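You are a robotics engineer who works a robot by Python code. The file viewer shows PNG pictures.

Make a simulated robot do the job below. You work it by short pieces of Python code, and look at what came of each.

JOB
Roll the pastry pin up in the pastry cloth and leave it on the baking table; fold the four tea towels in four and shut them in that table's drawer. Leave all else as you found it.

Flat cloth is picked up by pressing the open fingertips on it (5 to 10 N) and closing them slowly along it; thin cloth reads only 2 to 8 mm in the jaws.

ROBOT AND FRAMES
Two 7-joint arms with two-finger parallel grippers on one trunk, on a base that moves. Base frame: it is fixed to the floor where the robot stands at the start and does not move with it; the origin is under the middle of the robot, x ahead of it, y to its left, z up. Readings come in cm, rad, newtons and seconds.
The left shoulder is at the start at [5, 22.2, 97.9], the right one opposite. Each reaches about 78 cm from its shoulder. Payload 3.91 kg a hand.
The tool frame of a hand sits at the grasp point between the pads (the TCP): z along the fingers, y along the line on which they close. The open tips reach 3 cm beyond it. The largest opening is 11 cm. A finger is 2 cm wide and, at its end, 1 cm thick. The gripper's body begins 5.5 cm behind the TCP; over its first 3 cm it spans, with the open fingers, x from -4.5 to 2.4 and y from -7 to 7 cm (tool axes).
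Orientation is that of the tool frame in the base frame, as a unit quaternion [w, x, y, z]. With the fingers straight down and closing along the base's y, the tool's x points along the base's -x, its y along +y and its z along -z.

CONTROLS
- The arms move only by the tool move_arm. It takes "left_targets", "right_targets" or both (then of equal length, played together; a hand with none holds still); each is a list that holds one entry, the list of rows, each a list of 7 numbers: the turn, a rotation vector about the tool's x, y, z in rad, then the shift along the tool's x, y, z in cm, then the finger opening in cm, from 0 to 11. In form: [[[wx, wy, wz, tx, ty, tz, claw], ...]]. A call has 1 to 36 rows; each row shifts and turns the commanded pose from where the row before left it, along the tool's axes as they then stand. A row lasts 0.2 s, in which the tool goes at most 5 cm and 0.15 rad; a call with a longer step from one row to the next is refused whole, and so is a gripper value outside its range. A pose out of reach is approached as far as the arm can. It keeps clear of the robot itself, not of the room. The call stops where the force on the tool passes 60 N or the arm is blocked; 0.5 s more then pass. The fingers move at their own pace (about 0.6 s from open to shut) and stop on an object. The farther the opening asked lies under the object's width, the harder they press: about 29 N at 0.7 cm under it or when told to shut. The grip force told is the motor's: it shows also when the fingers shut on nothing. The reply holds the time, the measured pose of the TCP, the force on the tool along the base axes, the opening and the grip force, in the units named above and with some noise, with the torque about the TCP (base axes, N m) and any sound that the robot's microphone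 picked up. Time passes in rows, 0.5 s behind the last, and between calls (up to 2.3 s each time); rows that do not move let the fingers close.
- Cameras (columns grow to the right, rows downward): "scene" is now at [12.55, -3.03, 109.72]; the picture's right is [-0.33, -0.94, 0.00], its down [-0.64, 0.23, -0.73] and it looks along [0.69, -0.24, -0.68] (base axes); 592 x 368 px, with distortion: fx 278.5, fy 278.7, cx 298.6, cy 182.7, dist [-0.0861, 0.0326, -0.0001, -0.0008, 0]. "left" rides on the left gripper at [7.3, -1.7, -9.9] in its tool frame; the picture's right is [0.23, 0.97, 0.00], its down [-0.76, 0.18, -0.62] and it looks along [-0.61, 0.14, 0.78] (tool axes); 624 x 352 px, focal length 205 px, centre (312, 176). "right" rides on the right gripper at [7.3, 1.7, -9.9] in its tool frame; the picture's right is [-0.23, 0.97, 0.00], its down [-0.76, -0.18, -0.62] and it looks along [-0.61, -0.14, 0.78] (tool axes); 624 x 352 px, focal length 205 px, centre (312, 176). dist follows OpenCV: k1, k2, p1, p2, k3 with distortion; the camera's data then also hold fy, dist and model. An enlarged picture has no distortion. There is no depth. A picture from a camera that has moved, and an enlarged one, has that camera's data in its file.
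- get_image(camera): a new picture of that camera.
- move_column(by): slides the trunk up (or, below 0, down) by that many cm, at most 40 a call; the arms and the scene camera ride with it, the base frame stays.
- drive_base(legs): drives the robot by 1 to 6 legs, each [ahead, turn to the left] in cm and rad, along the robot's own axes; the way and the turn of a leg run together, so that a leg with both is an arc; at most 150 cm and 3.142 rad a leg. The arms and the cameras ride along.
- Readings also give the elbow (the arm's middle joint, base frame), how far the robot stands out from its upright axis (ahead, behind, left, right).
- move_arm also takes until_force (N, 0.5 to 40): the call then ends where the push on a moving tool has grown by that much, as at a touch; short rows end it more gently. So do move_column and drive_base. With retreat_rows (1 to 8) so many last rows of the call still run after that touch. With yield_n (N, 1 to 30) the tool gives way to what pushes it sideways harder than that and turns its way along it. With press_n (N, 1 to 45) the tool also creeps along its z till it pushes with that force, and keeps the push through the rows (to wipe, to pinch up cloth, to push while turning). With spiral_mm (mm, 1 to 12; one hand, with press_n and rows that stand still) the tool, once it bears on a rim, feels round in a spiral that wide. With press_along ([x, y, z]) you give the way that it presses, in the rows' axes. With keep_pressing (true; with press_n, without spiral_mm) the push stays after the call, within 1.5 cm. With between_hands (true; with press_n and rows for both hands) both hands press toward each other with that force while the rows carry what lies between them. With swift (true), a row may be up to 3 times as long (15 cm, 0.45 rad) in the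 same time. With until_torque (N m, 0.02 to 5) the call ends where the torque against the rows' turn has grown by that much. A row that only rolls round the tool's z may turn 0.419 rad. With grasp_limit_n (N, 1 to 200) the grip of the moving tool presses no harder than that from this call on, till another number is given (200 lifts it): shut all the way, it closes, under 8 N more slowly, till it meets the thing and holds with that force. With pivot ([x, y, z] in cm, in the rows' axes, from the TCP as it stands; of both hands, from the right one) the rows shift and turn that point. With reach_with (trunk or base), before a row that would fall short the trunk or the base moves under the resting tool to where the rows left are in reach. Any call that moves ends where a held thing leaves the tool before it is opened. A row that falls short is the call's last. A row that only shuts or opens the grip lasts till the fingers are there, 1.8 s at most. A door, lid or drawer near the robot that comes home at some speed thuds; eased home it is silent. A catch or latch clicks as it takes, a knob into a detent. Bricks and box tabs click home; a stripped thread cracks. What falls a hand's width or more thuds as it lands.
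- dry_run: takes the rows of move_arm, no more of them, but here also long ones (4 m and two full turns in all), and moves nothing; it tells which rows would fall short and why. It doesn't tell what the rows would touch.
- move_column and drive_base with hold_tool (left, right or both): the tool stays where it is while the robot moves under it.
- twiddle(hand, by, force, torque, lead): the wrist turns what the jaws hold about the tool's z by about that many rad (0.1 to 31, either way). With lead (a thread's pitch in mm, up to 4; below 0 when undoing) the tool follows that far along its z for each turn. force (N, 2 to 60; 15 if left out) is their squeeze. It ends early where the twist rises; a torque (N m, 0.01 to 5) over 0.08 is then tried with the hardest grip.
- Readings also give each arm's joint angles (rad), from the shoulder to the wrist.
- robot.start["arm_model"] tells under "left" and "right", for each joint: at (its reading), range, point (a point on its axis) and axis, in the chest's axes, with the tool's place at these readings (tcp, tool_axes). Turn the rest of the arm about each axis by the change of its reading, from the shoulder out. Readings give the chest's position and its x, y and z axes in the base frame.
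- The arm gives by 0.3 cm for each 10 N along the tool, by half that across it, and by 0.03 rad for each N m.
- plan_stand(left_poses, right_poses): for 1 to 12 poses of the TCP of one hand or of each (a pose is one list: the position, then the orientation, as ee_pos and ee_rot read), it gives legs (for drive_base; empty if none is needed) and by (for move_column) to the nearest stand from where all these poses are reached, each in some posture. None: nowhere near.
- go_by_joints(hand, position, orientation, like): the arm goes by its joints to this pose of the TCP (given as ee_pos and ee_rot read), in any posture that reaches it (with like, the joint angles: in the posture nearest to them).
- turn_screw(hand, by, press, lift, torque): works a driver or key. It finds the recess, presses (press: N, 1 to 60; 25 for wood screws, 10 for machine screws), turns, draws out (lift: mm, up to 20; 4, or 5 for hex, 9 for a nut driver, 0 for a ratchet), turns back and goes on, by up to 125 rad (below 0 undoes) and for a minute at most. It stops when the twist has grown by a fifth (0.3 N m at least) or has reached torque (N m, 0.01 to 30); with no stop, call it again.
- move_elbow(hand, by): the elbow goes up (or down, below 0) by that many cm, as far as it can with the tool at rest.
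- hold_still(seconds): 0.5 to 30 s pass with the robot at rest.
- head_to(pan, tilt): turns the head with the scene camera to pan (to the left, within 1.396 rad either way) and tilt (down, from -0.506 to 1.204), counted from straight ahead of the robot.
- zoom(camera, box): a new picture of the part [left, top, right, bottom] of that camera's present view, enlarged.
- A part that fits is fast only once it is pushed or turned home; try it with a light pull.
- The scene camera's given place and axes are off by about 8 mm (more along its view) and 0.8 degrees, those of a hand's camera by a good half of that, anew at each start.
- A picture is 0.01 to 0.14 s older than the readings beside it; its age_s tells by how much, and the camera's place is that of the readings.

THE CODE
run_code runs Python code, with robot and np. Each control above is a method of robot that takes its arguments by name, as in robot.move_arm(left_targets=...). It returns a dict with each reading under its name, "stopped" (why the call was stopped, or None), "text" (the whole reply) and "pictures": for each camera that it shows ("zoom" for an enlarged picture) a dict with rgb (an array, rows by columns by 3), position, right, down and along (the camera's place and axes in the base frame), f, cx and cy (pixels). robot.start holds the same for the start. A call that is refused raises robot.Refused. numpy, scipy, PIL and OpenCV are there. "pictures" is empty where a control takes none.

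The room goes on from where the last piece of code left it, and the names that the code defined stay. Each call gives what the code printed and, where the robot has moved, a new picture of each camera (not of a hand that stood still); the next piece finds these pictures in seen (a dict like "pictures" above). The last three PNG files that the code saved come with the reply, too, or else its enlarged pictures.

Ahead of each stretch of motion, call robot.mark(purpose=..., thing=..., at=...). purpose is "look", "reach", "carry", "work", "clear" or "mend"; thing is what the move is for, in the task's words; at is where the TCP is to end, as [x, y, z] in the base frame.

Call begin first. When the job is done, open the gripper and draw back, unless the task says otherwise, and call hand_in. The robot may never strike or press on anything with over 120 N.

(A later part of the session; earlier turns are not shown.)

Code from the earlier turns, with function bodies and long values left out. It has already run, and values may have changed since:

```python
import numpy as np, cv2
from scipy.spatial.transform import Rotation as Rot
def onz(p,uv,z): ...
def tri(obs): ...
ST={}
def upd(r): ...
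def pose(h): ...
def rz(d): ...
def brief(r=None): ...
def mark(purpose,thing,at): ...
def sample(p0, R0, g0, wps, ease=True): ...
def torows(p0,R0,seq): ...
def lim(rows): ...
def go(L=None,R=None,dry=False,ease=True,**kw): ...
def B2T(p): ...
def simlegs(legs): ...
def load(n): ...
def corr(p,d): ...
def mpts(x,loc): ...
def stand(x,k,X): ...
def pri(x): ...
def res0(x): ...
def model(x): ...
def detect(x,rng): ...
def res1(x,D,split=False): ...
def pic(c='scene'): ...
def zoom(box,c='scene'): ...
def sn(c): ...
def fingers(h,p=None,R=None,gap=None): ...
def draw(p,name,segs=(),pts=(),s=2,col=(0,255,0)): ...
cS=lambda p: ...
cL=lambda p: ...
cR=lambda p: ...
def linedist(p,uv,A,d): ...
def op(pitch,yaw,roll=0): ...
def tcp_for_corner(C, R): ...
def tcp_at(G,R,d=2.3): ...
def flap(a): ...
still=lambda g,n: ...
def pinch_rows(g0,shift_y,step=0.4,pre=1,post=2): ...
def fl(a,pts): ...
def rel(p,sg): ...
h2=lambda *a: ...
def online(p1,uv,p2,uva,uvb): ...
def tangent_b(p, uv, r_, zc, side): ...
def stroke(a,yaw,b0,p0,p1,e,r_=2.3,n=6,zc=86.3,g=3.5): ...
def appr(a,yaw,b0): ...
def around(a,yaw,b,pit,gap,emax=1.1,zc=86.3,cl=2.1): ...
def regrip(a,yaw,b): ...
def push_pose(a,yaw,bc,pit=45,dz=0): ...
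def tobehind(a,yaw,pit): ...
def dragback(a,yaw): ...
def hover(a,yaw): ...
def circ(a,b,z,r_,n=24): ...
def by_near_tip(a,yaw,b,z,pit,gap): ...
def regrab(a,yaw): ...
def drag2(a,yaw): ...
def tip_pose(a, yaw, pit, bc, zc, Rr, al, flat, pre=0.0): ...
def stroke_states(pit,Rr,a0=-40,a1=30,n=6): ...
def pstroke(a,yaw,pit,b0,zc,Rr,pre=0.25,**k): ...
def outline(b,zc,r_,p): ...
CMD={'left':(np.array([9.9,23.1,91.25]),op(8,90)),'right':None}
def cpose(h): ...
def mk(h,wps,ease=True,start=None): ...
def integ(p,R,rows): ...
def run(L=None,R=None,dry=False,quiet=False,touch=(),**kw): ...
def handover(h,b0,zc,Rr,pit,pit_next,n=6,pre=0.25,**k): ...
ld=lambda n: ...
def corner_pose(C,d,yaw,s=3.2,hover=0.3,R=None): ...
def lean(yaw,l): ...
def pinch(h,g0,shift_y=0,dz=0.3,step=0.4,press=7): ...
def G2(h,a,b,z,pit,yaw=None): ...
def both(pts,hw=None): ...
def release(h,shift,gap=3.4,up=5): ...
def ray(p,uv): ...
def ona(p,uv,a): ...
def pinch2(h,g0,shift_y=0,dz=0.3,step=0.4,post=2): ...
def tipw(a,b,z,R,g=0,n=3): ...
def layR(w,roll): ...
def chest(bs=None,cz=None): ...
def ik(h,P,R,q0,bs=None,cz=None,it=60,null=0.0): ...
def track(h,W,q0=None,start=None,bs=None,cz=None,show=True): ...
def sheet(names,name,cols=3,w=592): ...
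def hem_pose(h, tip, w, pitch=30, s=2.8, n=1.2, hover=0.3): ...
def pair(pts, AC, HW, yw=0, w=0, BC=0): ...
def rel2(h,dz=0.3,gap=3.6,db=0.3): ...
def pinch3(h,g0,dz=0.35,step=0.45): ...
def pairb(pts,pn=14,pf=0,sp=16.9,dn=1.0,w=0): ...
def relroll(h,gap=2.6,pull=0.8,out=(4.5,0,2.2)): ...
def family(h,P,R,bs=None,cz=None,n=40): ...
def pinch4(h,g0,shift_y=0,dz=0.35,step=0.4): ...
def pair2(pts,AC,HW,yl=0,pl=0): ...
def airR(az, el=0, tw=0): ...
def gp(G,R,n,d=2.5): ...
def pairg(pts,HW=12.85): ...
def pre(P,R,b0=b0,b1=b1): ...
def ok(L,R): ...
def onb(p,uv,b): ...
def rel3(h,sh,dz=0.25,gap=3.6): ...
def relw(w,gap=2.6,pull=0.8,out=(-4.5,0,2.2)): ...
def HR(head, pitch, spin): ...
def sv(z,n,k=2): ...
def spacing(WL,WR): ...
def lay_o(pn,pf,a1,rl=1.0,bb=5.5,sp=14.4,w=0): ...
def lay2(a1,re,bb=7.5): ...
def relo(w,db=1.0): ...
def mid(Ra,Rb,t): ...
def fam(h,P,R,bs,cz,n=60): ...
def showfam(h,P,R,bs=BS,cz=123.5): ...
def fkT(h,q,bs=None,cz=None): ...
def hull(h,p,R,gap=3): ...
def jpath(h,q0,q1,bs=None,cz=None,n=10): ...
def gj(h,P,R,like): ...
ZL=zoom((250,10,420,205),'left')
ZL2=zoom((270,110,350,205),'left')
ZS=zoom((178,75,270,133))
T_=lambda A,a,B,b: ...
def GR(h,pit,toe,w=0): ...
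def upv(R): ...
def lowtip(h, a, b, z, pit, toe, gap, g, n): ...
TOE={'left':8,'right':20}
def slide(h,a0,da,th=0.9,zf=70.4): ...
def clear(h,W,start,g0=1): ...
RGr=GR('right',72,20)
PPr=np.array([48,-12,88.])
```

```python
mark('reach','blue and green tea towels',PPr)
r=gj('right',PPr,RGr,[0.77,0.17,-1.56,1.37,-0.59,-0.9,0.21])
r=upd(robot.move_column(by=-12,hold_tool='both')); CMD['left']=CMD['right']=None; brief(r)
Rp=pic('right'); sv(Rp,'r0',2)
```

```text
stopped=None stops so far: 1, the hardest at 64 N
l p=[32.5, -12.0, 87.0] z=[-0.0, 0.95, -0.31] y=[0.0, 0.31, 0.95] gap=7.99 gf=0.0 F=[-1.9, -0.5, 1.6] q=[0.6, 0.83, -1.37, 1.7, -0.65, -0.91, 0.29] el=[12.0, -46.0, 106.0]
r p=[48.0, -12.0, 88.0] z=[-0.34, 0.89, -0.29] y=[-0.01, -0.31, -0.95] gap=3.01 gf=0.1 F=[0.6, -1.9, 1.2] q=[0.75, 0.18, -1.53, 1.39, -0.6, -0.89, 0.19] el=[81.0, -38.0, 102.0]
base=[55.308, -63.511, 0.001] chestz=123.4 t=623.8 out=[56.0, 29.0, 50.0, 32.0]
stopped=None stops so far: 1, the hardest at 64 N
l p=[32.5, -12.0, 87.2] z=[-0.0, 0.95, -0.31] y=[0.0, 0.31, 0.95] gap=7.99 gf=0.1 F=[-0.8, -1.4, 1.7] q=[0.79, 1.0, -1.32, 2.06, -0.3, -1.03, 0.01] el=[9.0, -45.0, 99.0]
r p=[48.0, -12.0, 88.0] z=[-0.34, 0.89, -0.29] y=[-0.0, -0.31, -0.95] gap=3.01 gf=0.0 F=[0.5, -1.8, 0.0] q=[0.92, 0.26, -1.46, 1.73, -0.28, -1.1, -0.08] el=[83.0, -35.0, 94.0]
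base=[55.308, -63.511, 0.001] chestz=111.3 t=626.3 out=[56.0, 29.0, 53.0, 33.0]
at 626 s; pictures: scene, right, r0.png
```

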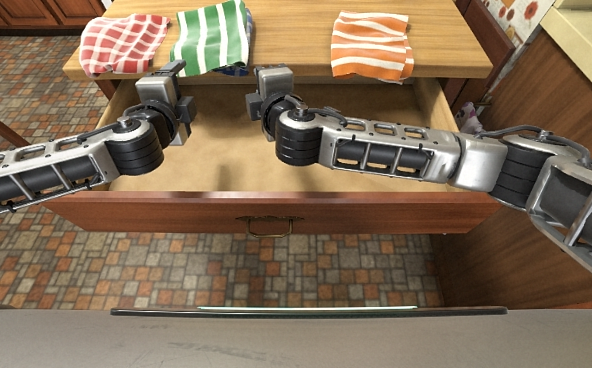

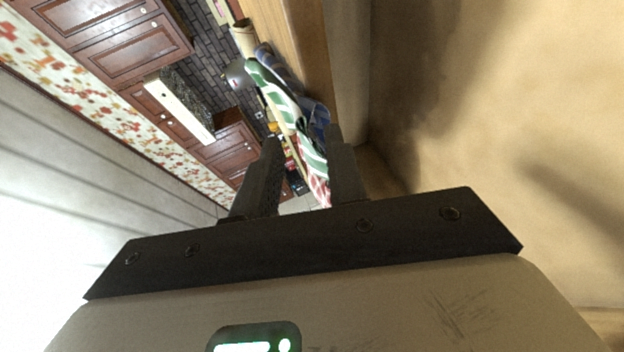

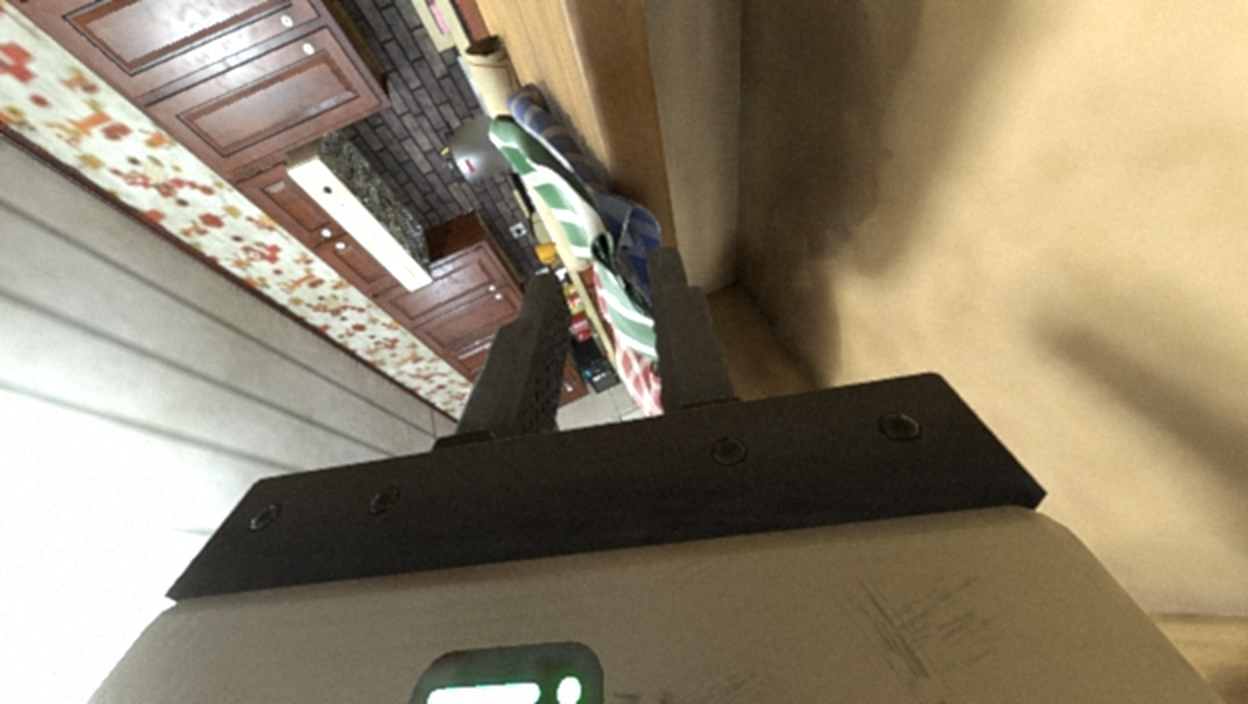

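```python
AL,AR=29.5,39.8
def appr2(h,a): 
    s=np.tan(np.radians(TOE[h]))*(-1 if h=='left' else 1); k=0.3 if h=='right' else 0.1
    return [lowtip(h,a+s*5,-5.5,81.0,76,TOE[h],9.6,9.6,5),lowtip(h,a,-0.1-k,81.0,76,TOE[h],9.6,9.6,5)]
WL=appr2('left',AL); WR=appr2('right',AR)
t=ok(WL,WR); print(t,lim(mk('left',WL)),lim(mk('right',WR)))
print(np.min(clear('left',WL,pose('left')),0),np.min(clear('right',WR,pose('right')),0))
if t.startswith('every row'):
    mark('reach','blue and green tea towels',WL[-1][0])
    r=go(WL,WR)
ZL=zoom((200,0,460,220),'left'); sv(ZL,'l0',1.6)
ZR=zoom((170,0,430,220),'right'); sv(ZR,'r0',1.6)
```

```text
every row is in reach (10, 1.55, 0.044) (10, 1.79, 0.018)
[ 5.5  9.9 80.8] [ 5.6 27.7 80.6]
stopped=None left joints allow a turn about the tool's z of: [4.014, -5.061] | right joints allow a turn about the tool's z of: [2.269, -3.84] | stops so far: 1, the hardest at 64 N
l p=[29.2, -1.9, 86.3] z=[0.14, 0.96, -0.24] y=[0.0, 0.24, 0.97] gap=9.57 gf=0.1 F=[-1.2, -0.8, 1.8] q=[0.86, 0.9, -1.27, 1.59, -0.4, -0.52, 0.12] el=[11.0, -43.0, 99.0]
r p=[40.8, -2.0, 86.3] z=[-0.34, 0.91, -0.23] y=[-0.0, -0.25, -0.97] gap=9.61 gf=0.1 F=[0.2, -2.2, 0.1] q=[1.0, -0.11, -1.42, 1.0, -0.4, -0.74, 0.03] el=[72.0, -33.0, 96.0]
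base=[55.308, -63.511, 0.001] chestz=111.3 t=628.8 out=[66.0, 29.0, 51.0, 29.0]
at 629 s; pictures: scene, right, left, l0.png, r0.png
```

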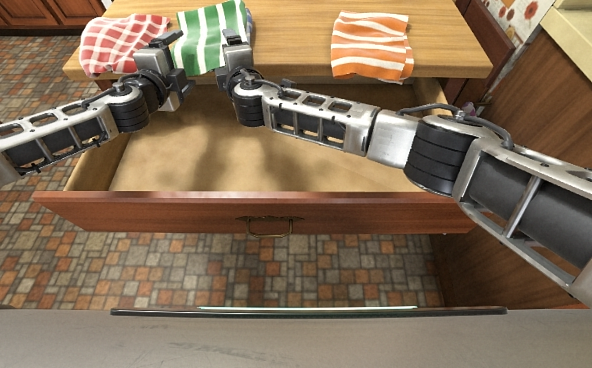

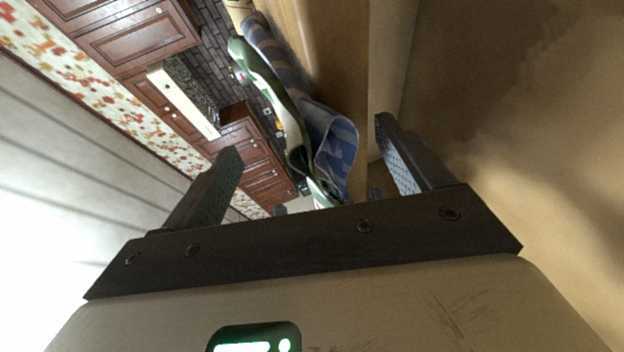

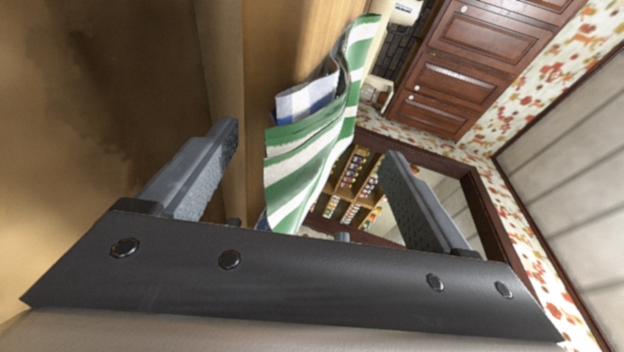

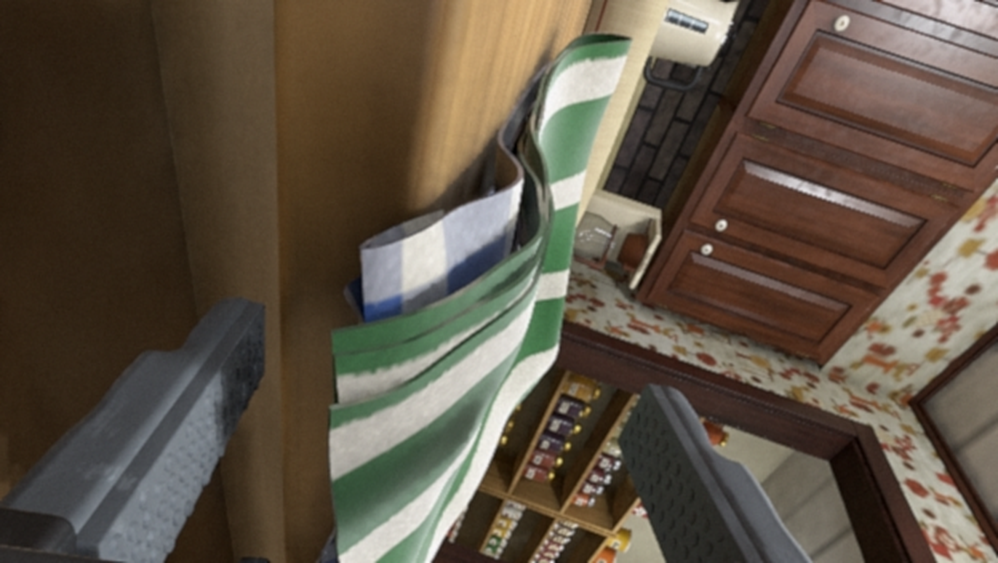

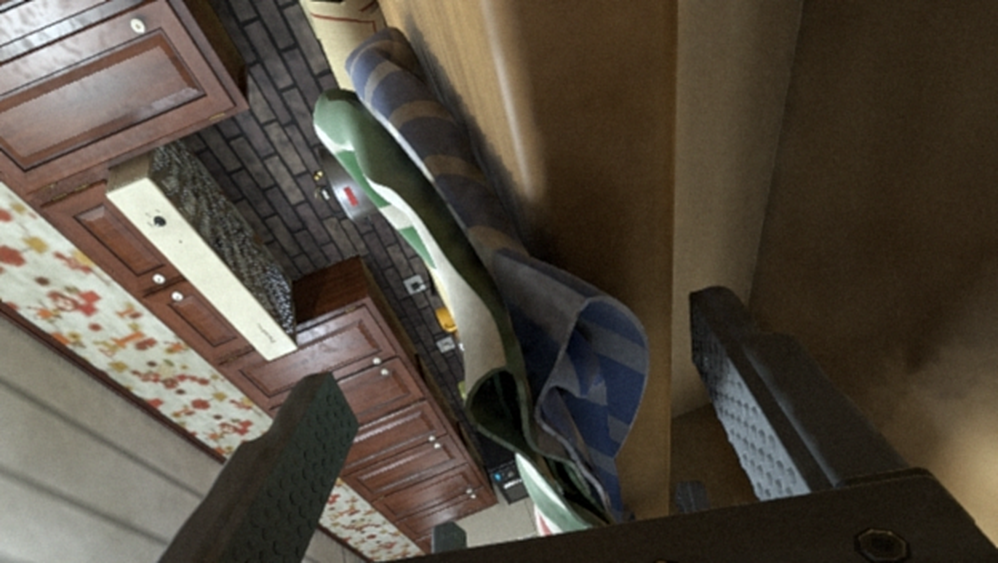

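```python
def grip2(h,a,th=0.9,adv=1.1):
    k=0.3 if h=='right' else 0.1; t=TOE[h]
    return [lowtip(h,a,0.1-k,83.8,76,t,6.8,6.8,3),lowtip(h,a,0.25-k,85.2,76,t,5.2,5.2,2),lowtip(h,a,adv,85.3,76,t,4.6,4.6,2),lowtip(h,a,adv,85.3,76,t,th+0.3,th+0.3,4),lowtip(h,a,adv,85.3,76,t,th,0,1),lowtip(h,a,adv,85.3,76,t,th,0,2)]
WL=grip2('left',AL); WR=grip2('right',AR)
t=ok(WL,WR); print(t,[round(x[6],1) for x in mk('left',WL)])
if t.startswith('every row'):
    mark('reach','blue and green tea towels',WL[-1][0])
    r=go(WL,WR,grasp_limit_n=200)
ZL=zoom((200,20,440,220),'left'); sv(ZL,'l0',1.8)
ZR=zoom((190,20,430,220),'right'); sv(ZR,'r0',1.8)
```

```text
every row is in reach [8.7, 7.7, 6.8, 6.0, 5.2, 4.9, 4.6, 3.8, 2.9, 2.0, 1.2, 0.0, 0.0, 0.0]
stopped=None left joints allow a turn about the tool's z of: [4.014, -5.061] | right joints allow a turn about the tool's z of: [2.269, -3.84] | stops so far: 1, the hardest at 64 N
l p=[29.0, -1.6, 86.5] z=[0.14, 0.96, -0.24] y=[-0.01, 0.25, 0.97] gap=0.79 gf=28.9 F=[-1.1, -1.3, 2.3] q=[0.89, 0.9, -1.29, 1.58, -0.38, -0.52, 0.13] el=[11.0, -43.0, 99.0]
r p=[40.9, -1.5, 86.4] z=[-0.35, 0.91, -0.22] y=[0.0, -0.24, -0.97] gap=0.90 gf=28.8 F=[-1.1, -1.6, 1.6] q=[1.01, -0.11, -1.43, 0.98, -0.41, -0.72, 0.05] el=[72.0, -33.0, 96.0]
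base=[55.308, -63.511, 0.001] chestz=111.4 t=631.7 out=[65.0, 29.0, 51.0, 29.0]
at 632 s; pictures: scene, right, left, l0.png, r0.png
```

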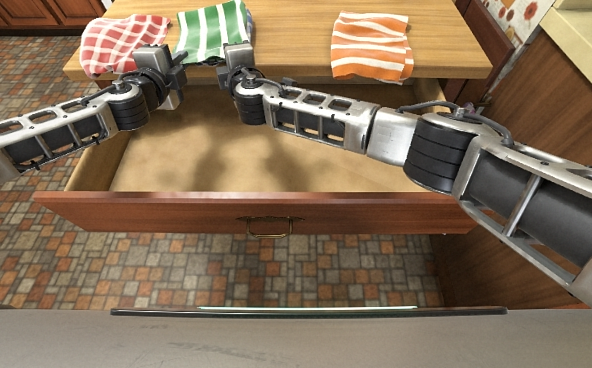

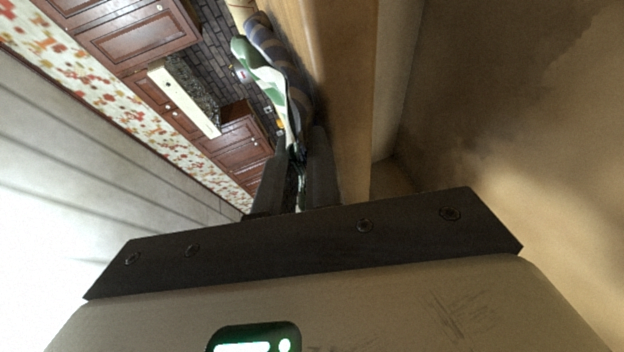

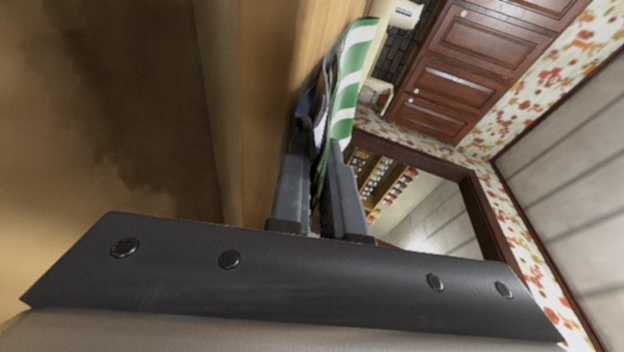

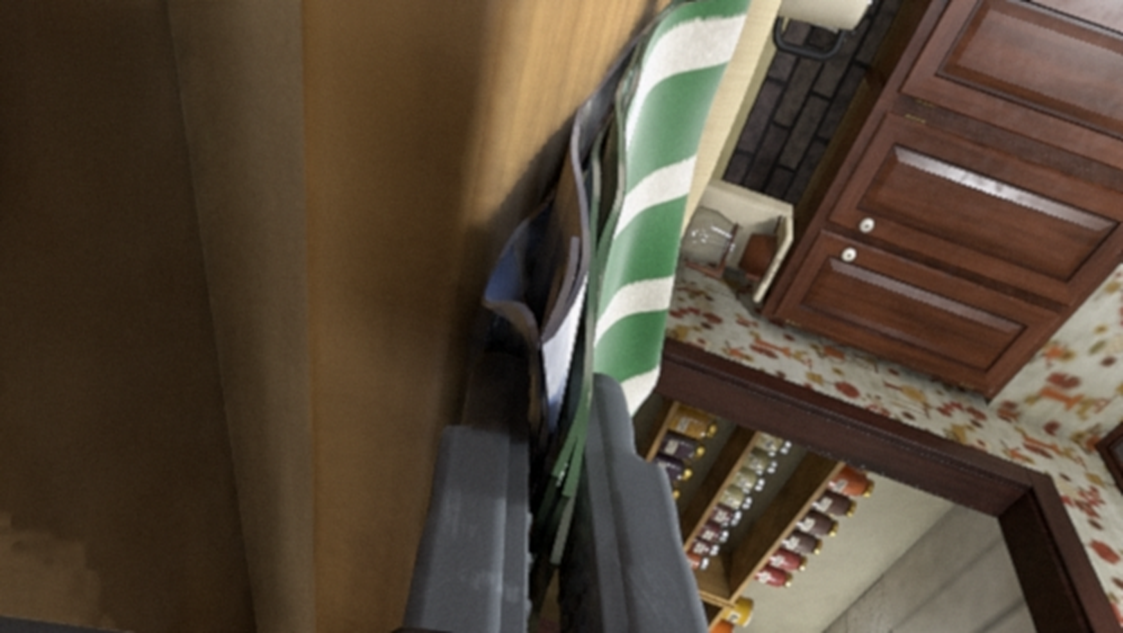

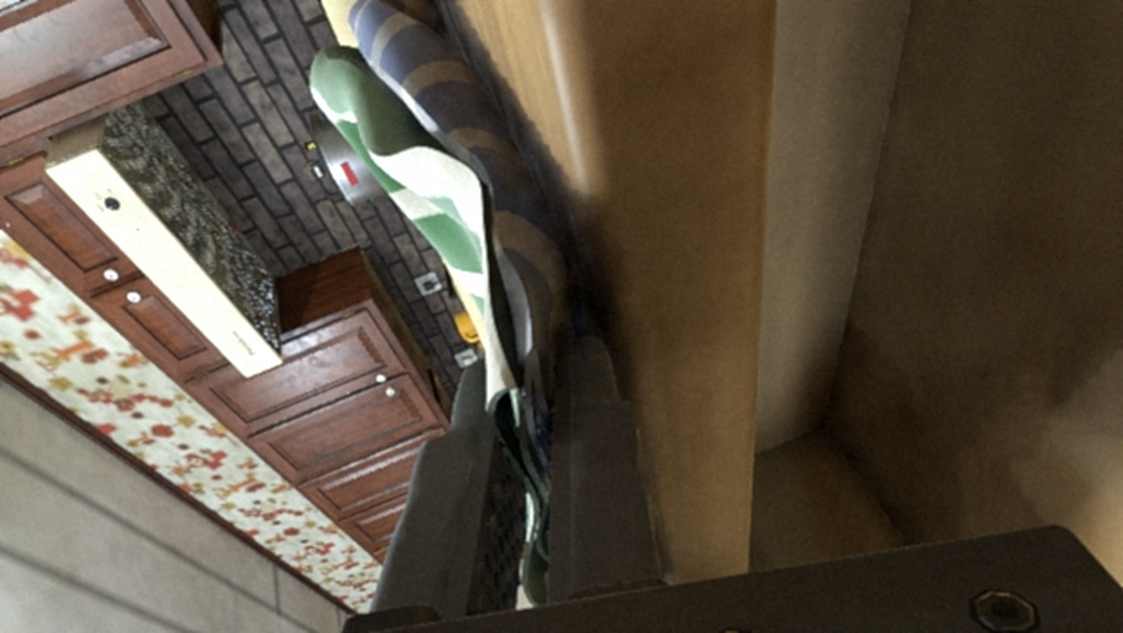

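```python
SL=slide('left',AL,11); SR=slide('right',AR,11)
t=ok(SL,SR); print(t,lim(mk('left',SL)),lim(mk('right',SR)))
print(np.min(clear('left',SL,pose('left')),0),np.min(clear('right',SR,pose('right')),0))
if t.startswith('every row'):
    mark('carry','blue and green tea towels',SL[-1][0])
    r=go(SL[:2],SR[:2])
ZS=zoom((140,0,330,120)); sv(ZS,'z0',1.8)
```

```text
every row is in reach (24, 1.6, 0.067) (24, 1.6, 0.067)
[ 1.3 10.9 75.4] [ 1.3 22.  74.6]
stopped=None left joints allow a turn about the tool's z of: [3.665, -4.712] | right joints allow a turn about the tool's z of: [2.094, -4.014] | stops so far: 1, the hardest at 64 N
l p=[33.3, -9.2, 83.1] z=[0.14, 0.79, -0.59] y=[0.0, 0.6, 0.8] gap=0.79 gf=28.2 F=[-1.7, -0.5, 2.2] q=[1.05, 0.96, -1.5, 1.86, 0.26, -0.77, -0.21] el=[9.0, -42.0, 102.0]
r p=[44.9, -9.1, 83.1] z=[-0.34, 0.75, -0.56] y=[-0.0, -0.6, -0.8] gap=0.90 gf=29.4 F=[-0.3, -1.7, 0.3] q=[0.98, 0.11, -1.41, 1.43, 0.14, -0.99, -0.2] el=[78.0, -33.0, 95.0]
base=[55.308, -63.511, 0.001] chestz=111.4 t=636.5 out=[58.0, 29.0, 52.0, 30.0]
at 637 s; pictures: scene, right, left, z0.png
```

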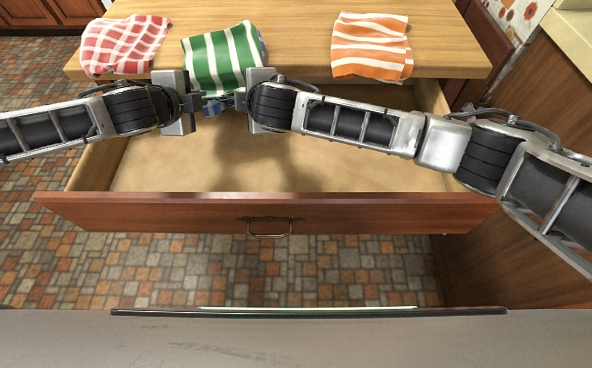

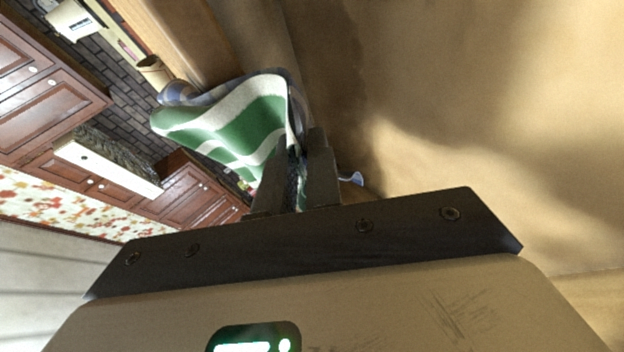

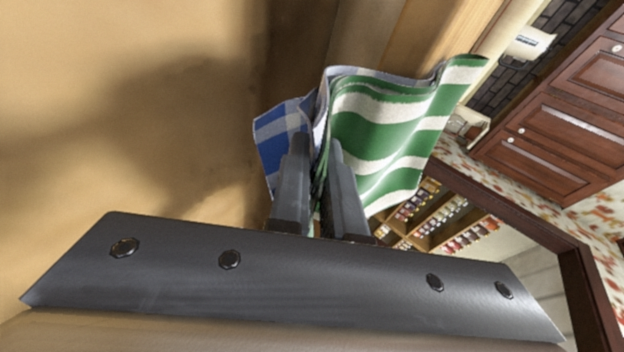

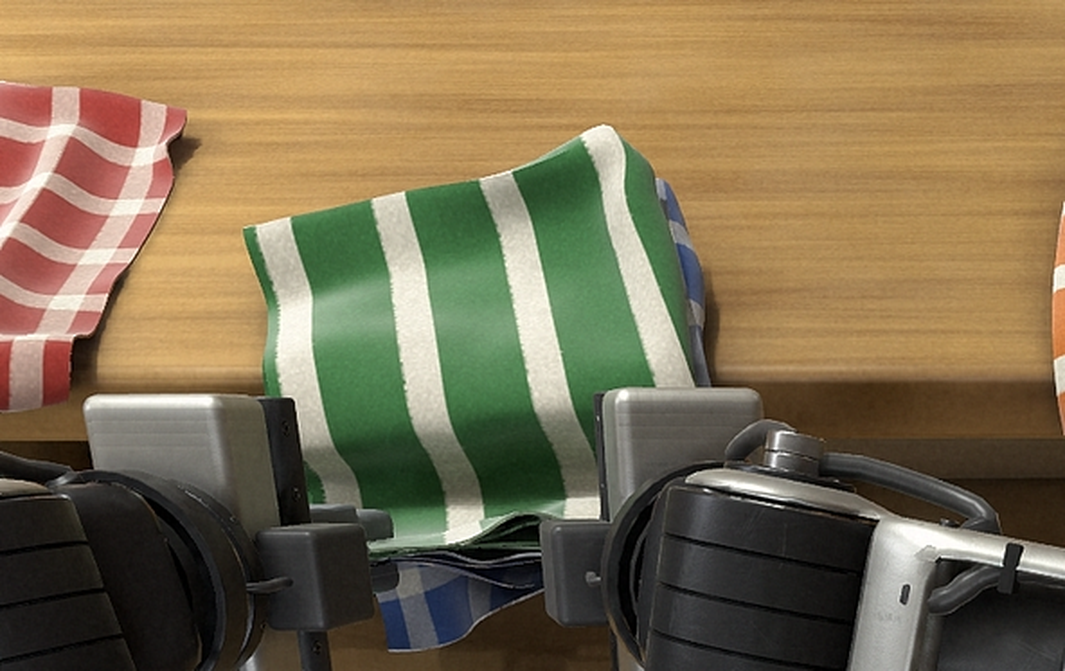

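```python
ZL=zoom((220,50,400,215),'left'); sv(ZL,'l0',2)
ZR=zoom((240,55,400,215),'right'); sv(ZR,'r0',2)
ZS=zoom((180,70,260,125)); sv(ZS,'z0',2)
```

```text
at 640 s; pictures: l0.png, r0.png, z0.png
```

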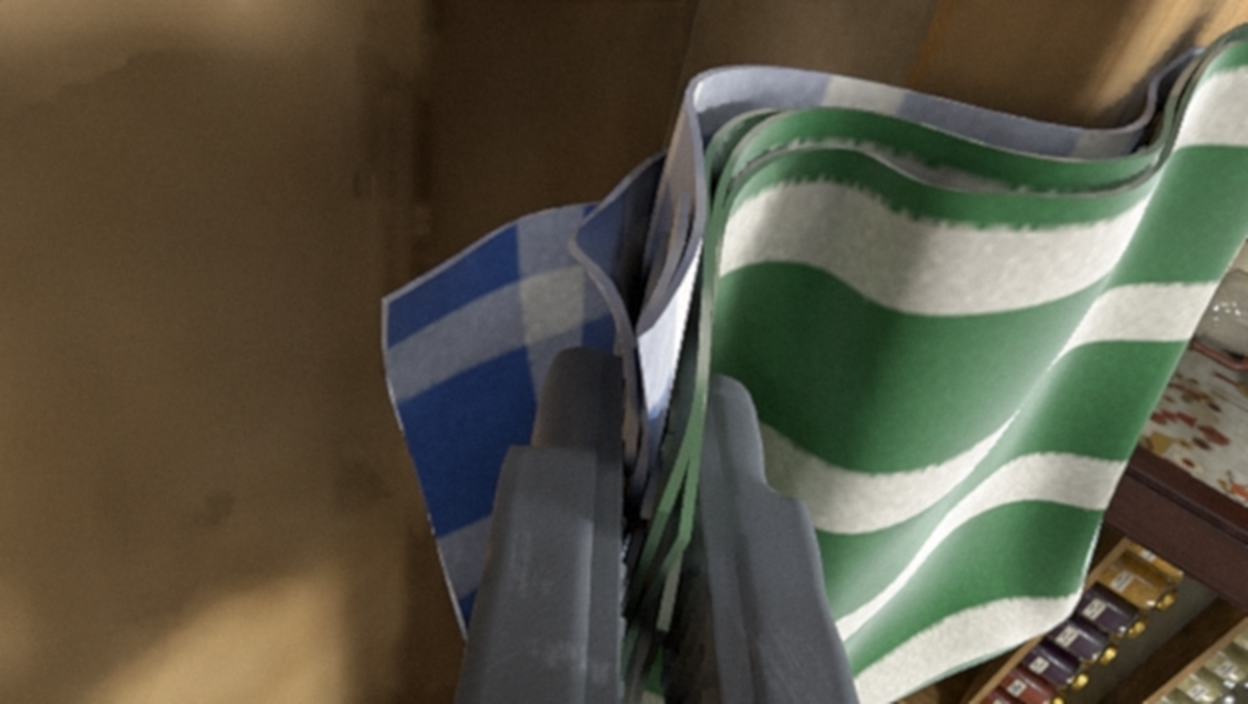

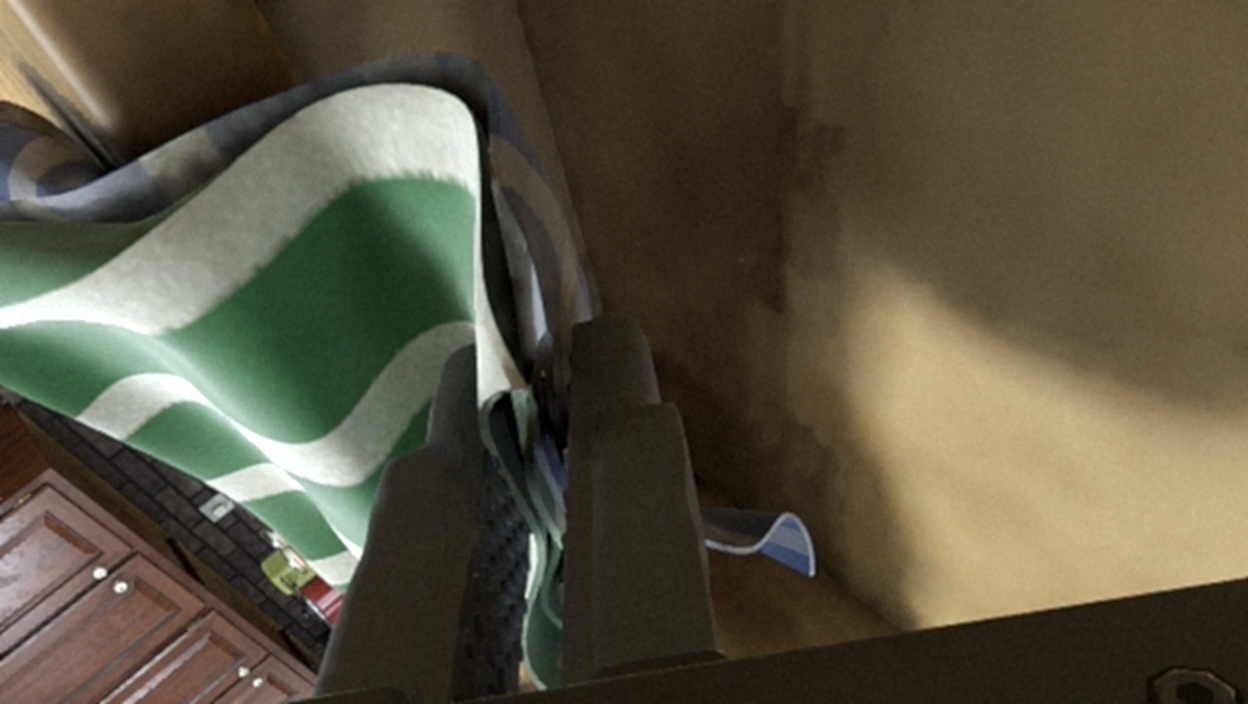

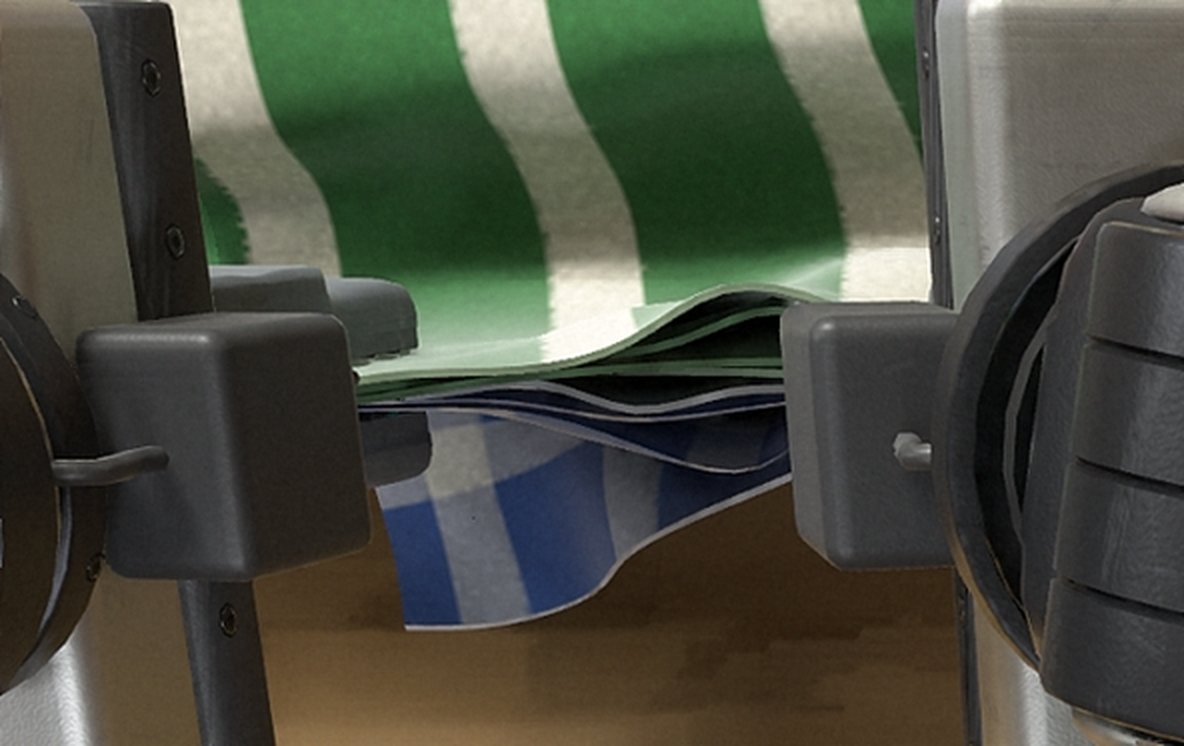

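```python
print('corner',T_(ZL,(384,300),ZS,(405,628)),T_(ZR,(813,574),ZS,(405,628)))
print('stripe1',T_(ZL,(386,350),ZS,(458,627)),T_(ZL,(395,398),ZS,(530,618)))
print('stripe2',T_(ZL,(436,540),ZS,(617,570)))
print('side pt',T_(ZL,(517,226),ZS,(383,510)))
for h in('left','right'):
    p,R=pose(h); print(h,np.round(p+R[:,2]*3,1))
print('tail',np.round(onz(pic('scene'),(180,41),86),1),np.round(onz(pic('scene'),(247,21),89),1))
```

```text
corner [array([33.22, -8.14, 77.19]), array([0.08, 0.08])] [array([33.19, -8.19, 77.01]), array([0.08, 0.08])]
stripe1 [array([34.14, -8.14, 77.23]), array([0.1, 0.1])] [array([35.31, -7.87, 77.18]), array([0.1, 0.1])]
stripe2 [array([37.28, -8.37, 78.82]), array([0.16, 0.16])]
side pt [array([32.48, -5.67, 77.55]), array([0.08, 0.08])]
left [33.7 -6.8 81.3]
right [43.9 -6.8 81.4]
tail [26.8  7.4 86. ] [42.6  9.7 89. ]
at 642 s; pictures: none, as the robot has not moved
```

```python
def slide2(h,a0,da,pts,th=0.85): return [lowtip(h,a0+da*f,b,z,pit,TOE[h],th,0,n) for f,b,z,pit,n in pts]
pts=[(0.52,-8.9,76.2,46,4),(0.66,-11,72.4,36,3),(0.8,-14.2,70.9,26,3),(0.92,-17.6,70.5,16,3)]
SL=slide2('left',AL,11,pts); SR=slide2('right',AR,11,pts)
t=ok(SL,SR); print(t,lim(mk('left',SL)))
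print(np.min(clear('left',SL,pose('left')),0),np.min(clear('right',SR,pose('right')),0))
if t.startswith('every row'):
    mark('carry','blue and green tea towels',SL[-1][0])
    r=go(SL,SR)
ZS=zoom((160,50,350,190)); sv(ZS,'z0',1.8)
```

```text
every row is in reach (13, 1.5, 0.066)
[ 2.  13.5 75. ] [ 2.  22.6 74.2]
stopped=None left joints allow a turn about the tool's z of: [2.967, -4.363] | right joints allow a turn about the tool's z of: [3.316, -3.316] | stops so far: 1, the hardest at 64 N
l p=[39.1, -18.0, 73.5] z=[0.14, 0.27, -0.95] y=[-0.0, 0.96, 0.28] gap=0.81 gf=28.8 F=[-2.0, -0.4, 0.8] q=[1.11, 0.76, -1.65, 1.75, 0.95, -1.01, -0.43] el=[14.0, -38.0, 101.0]
r p=[51.0, -18.0, 73.4] z=[-0.34, 0.25, -0.9] y=[0.01, -0.96, -0.27] gap=0.90 gf=29.2 F=[0.2, -0.5, 0.7] q=[0.9, 0.28, -1.38, 1.5, 0.81, -1.08, -0.41] el=[83.0, -35.0, 94.0]
base=[55.308, -63.511, 0.001] chestz=111.4 t=647.4 out=[50.0, 29.0, 48.0, 35.0]
at 648 s; pictures: scene, right, left, z0.png
```

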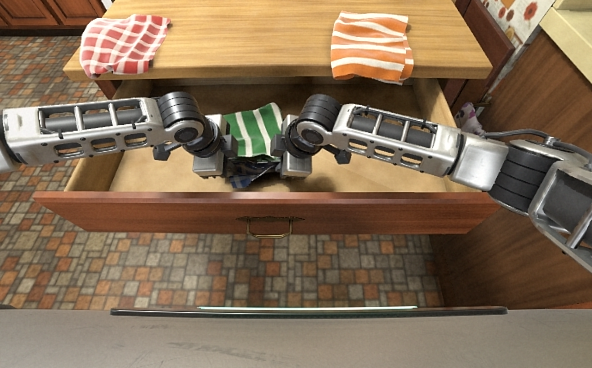

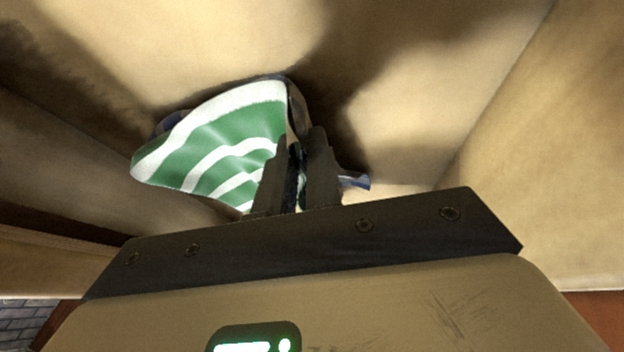

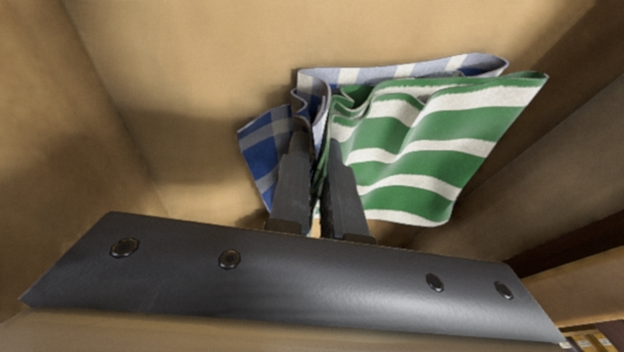

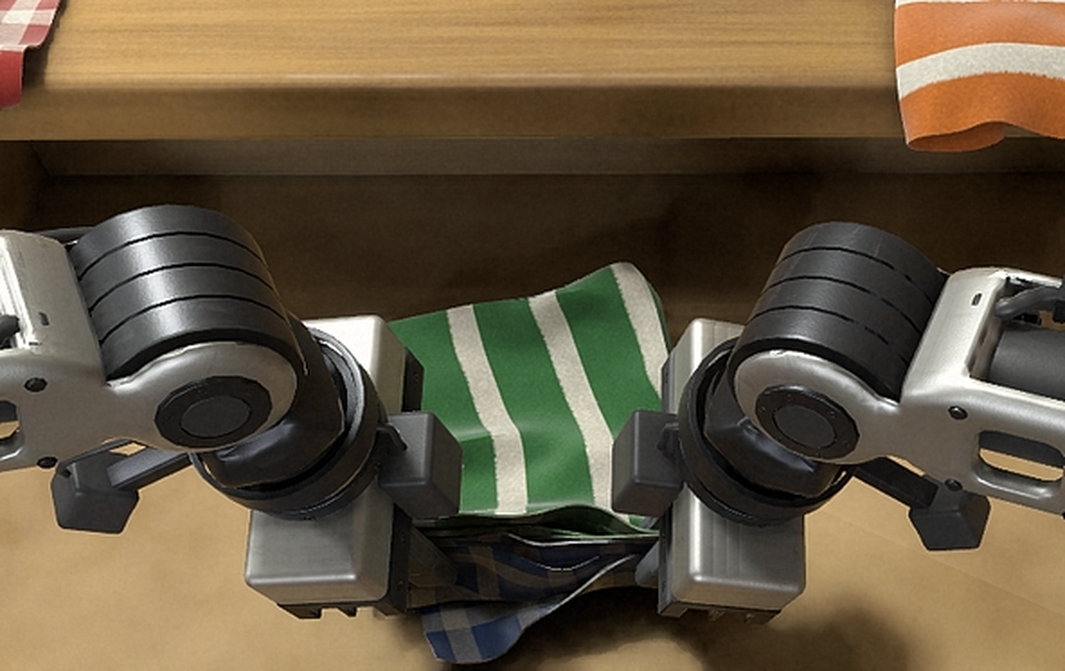

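```python
ZL=zoom((220,40,560,230),'left'); sv(ZL,'l0',2)
ZR=zoom((120,55,400,215),'right'); sv(ZR,'r0',2)
print('tail L green',tri([(ZL,(0,0)),(ZL,(1,1))]) if False else '')
Lp=pic('left'); Rp=pic('right')
print([np.round(onz(Lp,uv,zz),1) for uv,zz in [((508,63),69),((548,76),70.5),((237,133),68),((298,70),68)]])
print([np.round(onz(Rp,uv,zz),1) for uv,zz in [((131,172),73),((155,128),70),((280,75),68.3)]])
```

```text
tail L green 
[array([32.9, -3.7, 69. ]), array([32.8, -1.4, 70.5]), array([ 40.4, -21.7,  68. ]), array([ 35.7, -18.2,  68. ])]
[array([48.3, -0. , 73. ]), array([51., -4., 70.]), array([ 53.8, -16.2,  68.3])]
at 651 s; pictures: l0.png, r0.png
```

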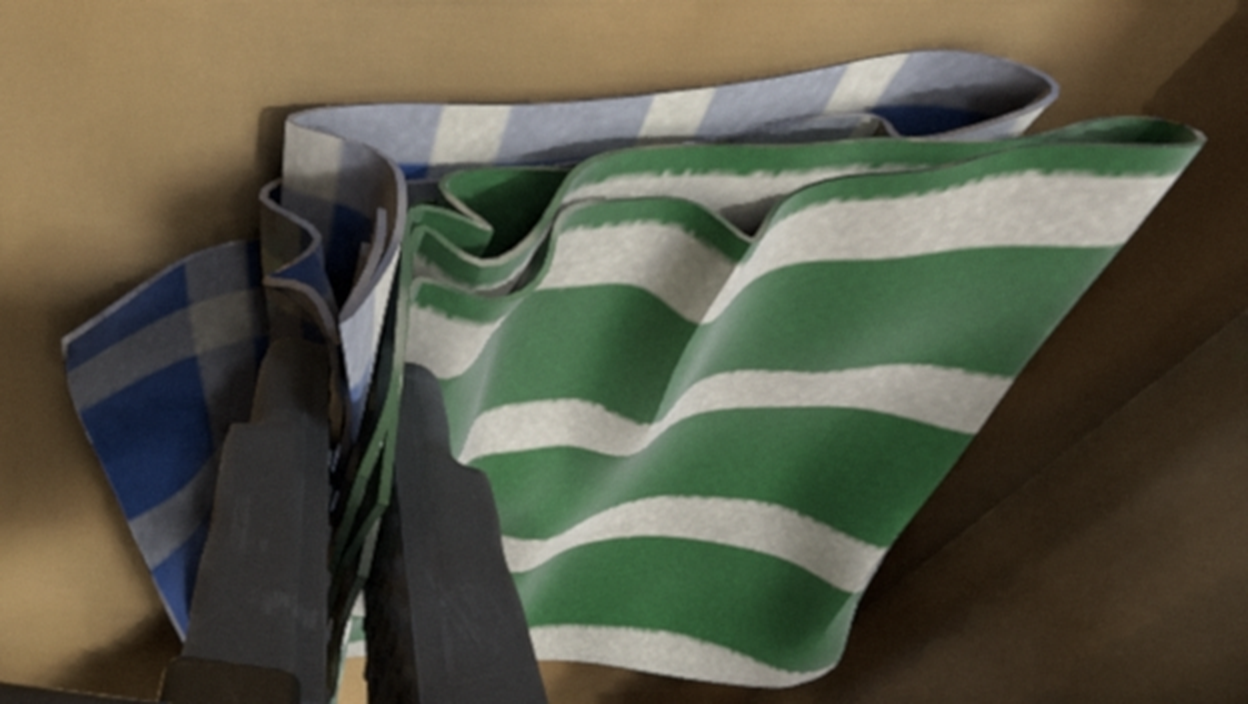

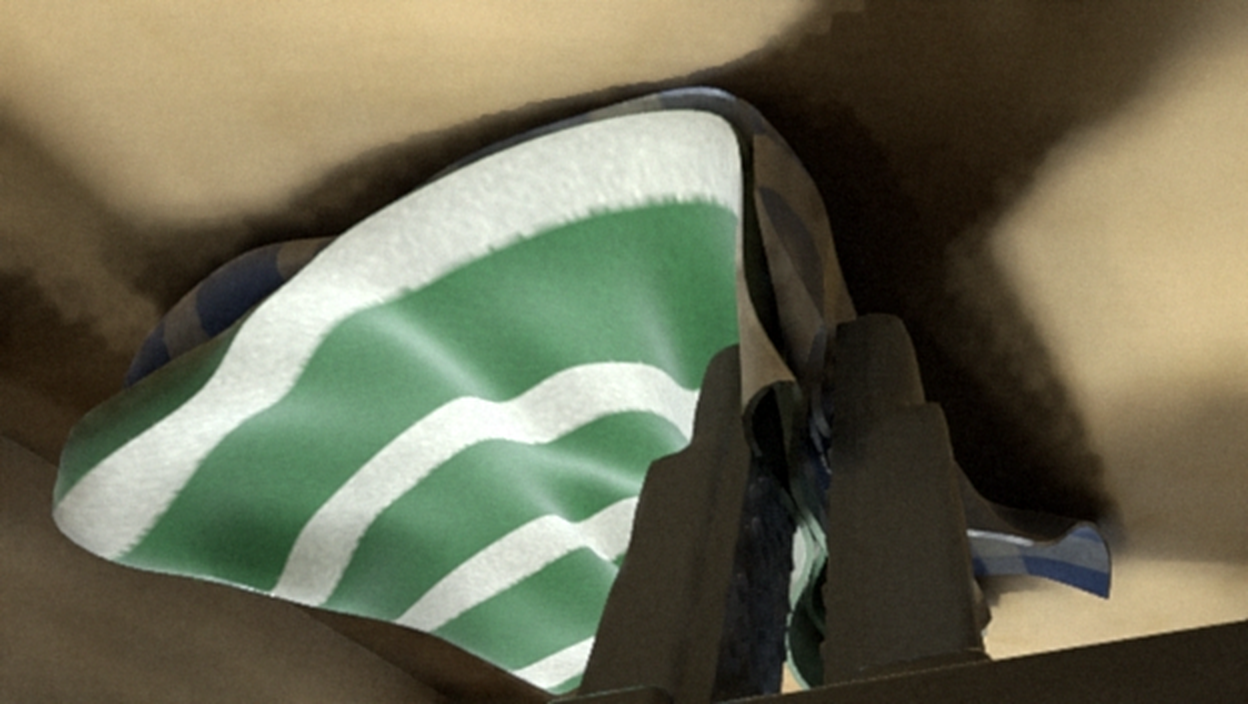

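```python
def relD(h,a,b=-18.7,z=70.6,th=0.85):
    t=TOE[h]
    return [lowtip(h,a,b,z,11,t,th,0,2),lowtip(h,a,b-3.5,z+0.1,6,t,4.6,4.6,3),lowtip(h,a,b-3.8,z+4.5,7,t,4.6,4.6,2),lowtip(h,a,b-3.3,z+10,16,t,5.5,5.5,3)]
SL=relD('left',AL+10.5); SR=relD('right',AR+10.5)
t=ok(SL,SR); print(t,lim(mk('left',SL)))
print(np.min(clear('left',SL,pose('left')),0),np.min(clear('right',SR,pose('right')),0))
if t.startswith('every row'):
    mark('clear','blue and green tea towels',SL[-1][0])
    r=go(SL,SR)
ZS=zoom((160,70,350,200)); sv(ZS,'z0',1.8)
```

```text
every row is in reach (10, 2.69, 0.068)
[ 1.3 17.9 76.9] [ 1.3 22.3 76. ]
stopped=None left joints allow a turn about the tool's z of: [2.793, -4.189] | right joints allow a turn about the tool's z of: [3.84, -3.142] | stops so far: 1, the hardest at 64 N
l p=[39.6, -20.1, 84.2] z=[0.14, 0.27, -0.95] y=[-0.0, 0.96, 0.27] gap=5.50 gf=0.0 F=[-2.3, -1.0, 0.4] q=[1.32, 0.86, -1.59, 2.02, 1.13, -1.23, -0.37] el=[11.0, -38.0, 106.0]
r p=[51.3, -20.1, 84.2] z=[-0.34, 0.26, -0.9] y=[-0.0, -0.96, -0.27] gap=5.48 gf=0.0 F=[0.5, -2.1, -0.7] q=[1.05, 0.34, -1.31, 1.79, 0.92, -1.33, -0.26] el=[85.0, -33.0, 98.0]
base=[55.308, -63.511, 0.001] chestz=111.4 t=655.5 out=[48.0, 29.0, 49.0, 36.0]
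at 655 s; pictures: scene, right, left, z0.png
```

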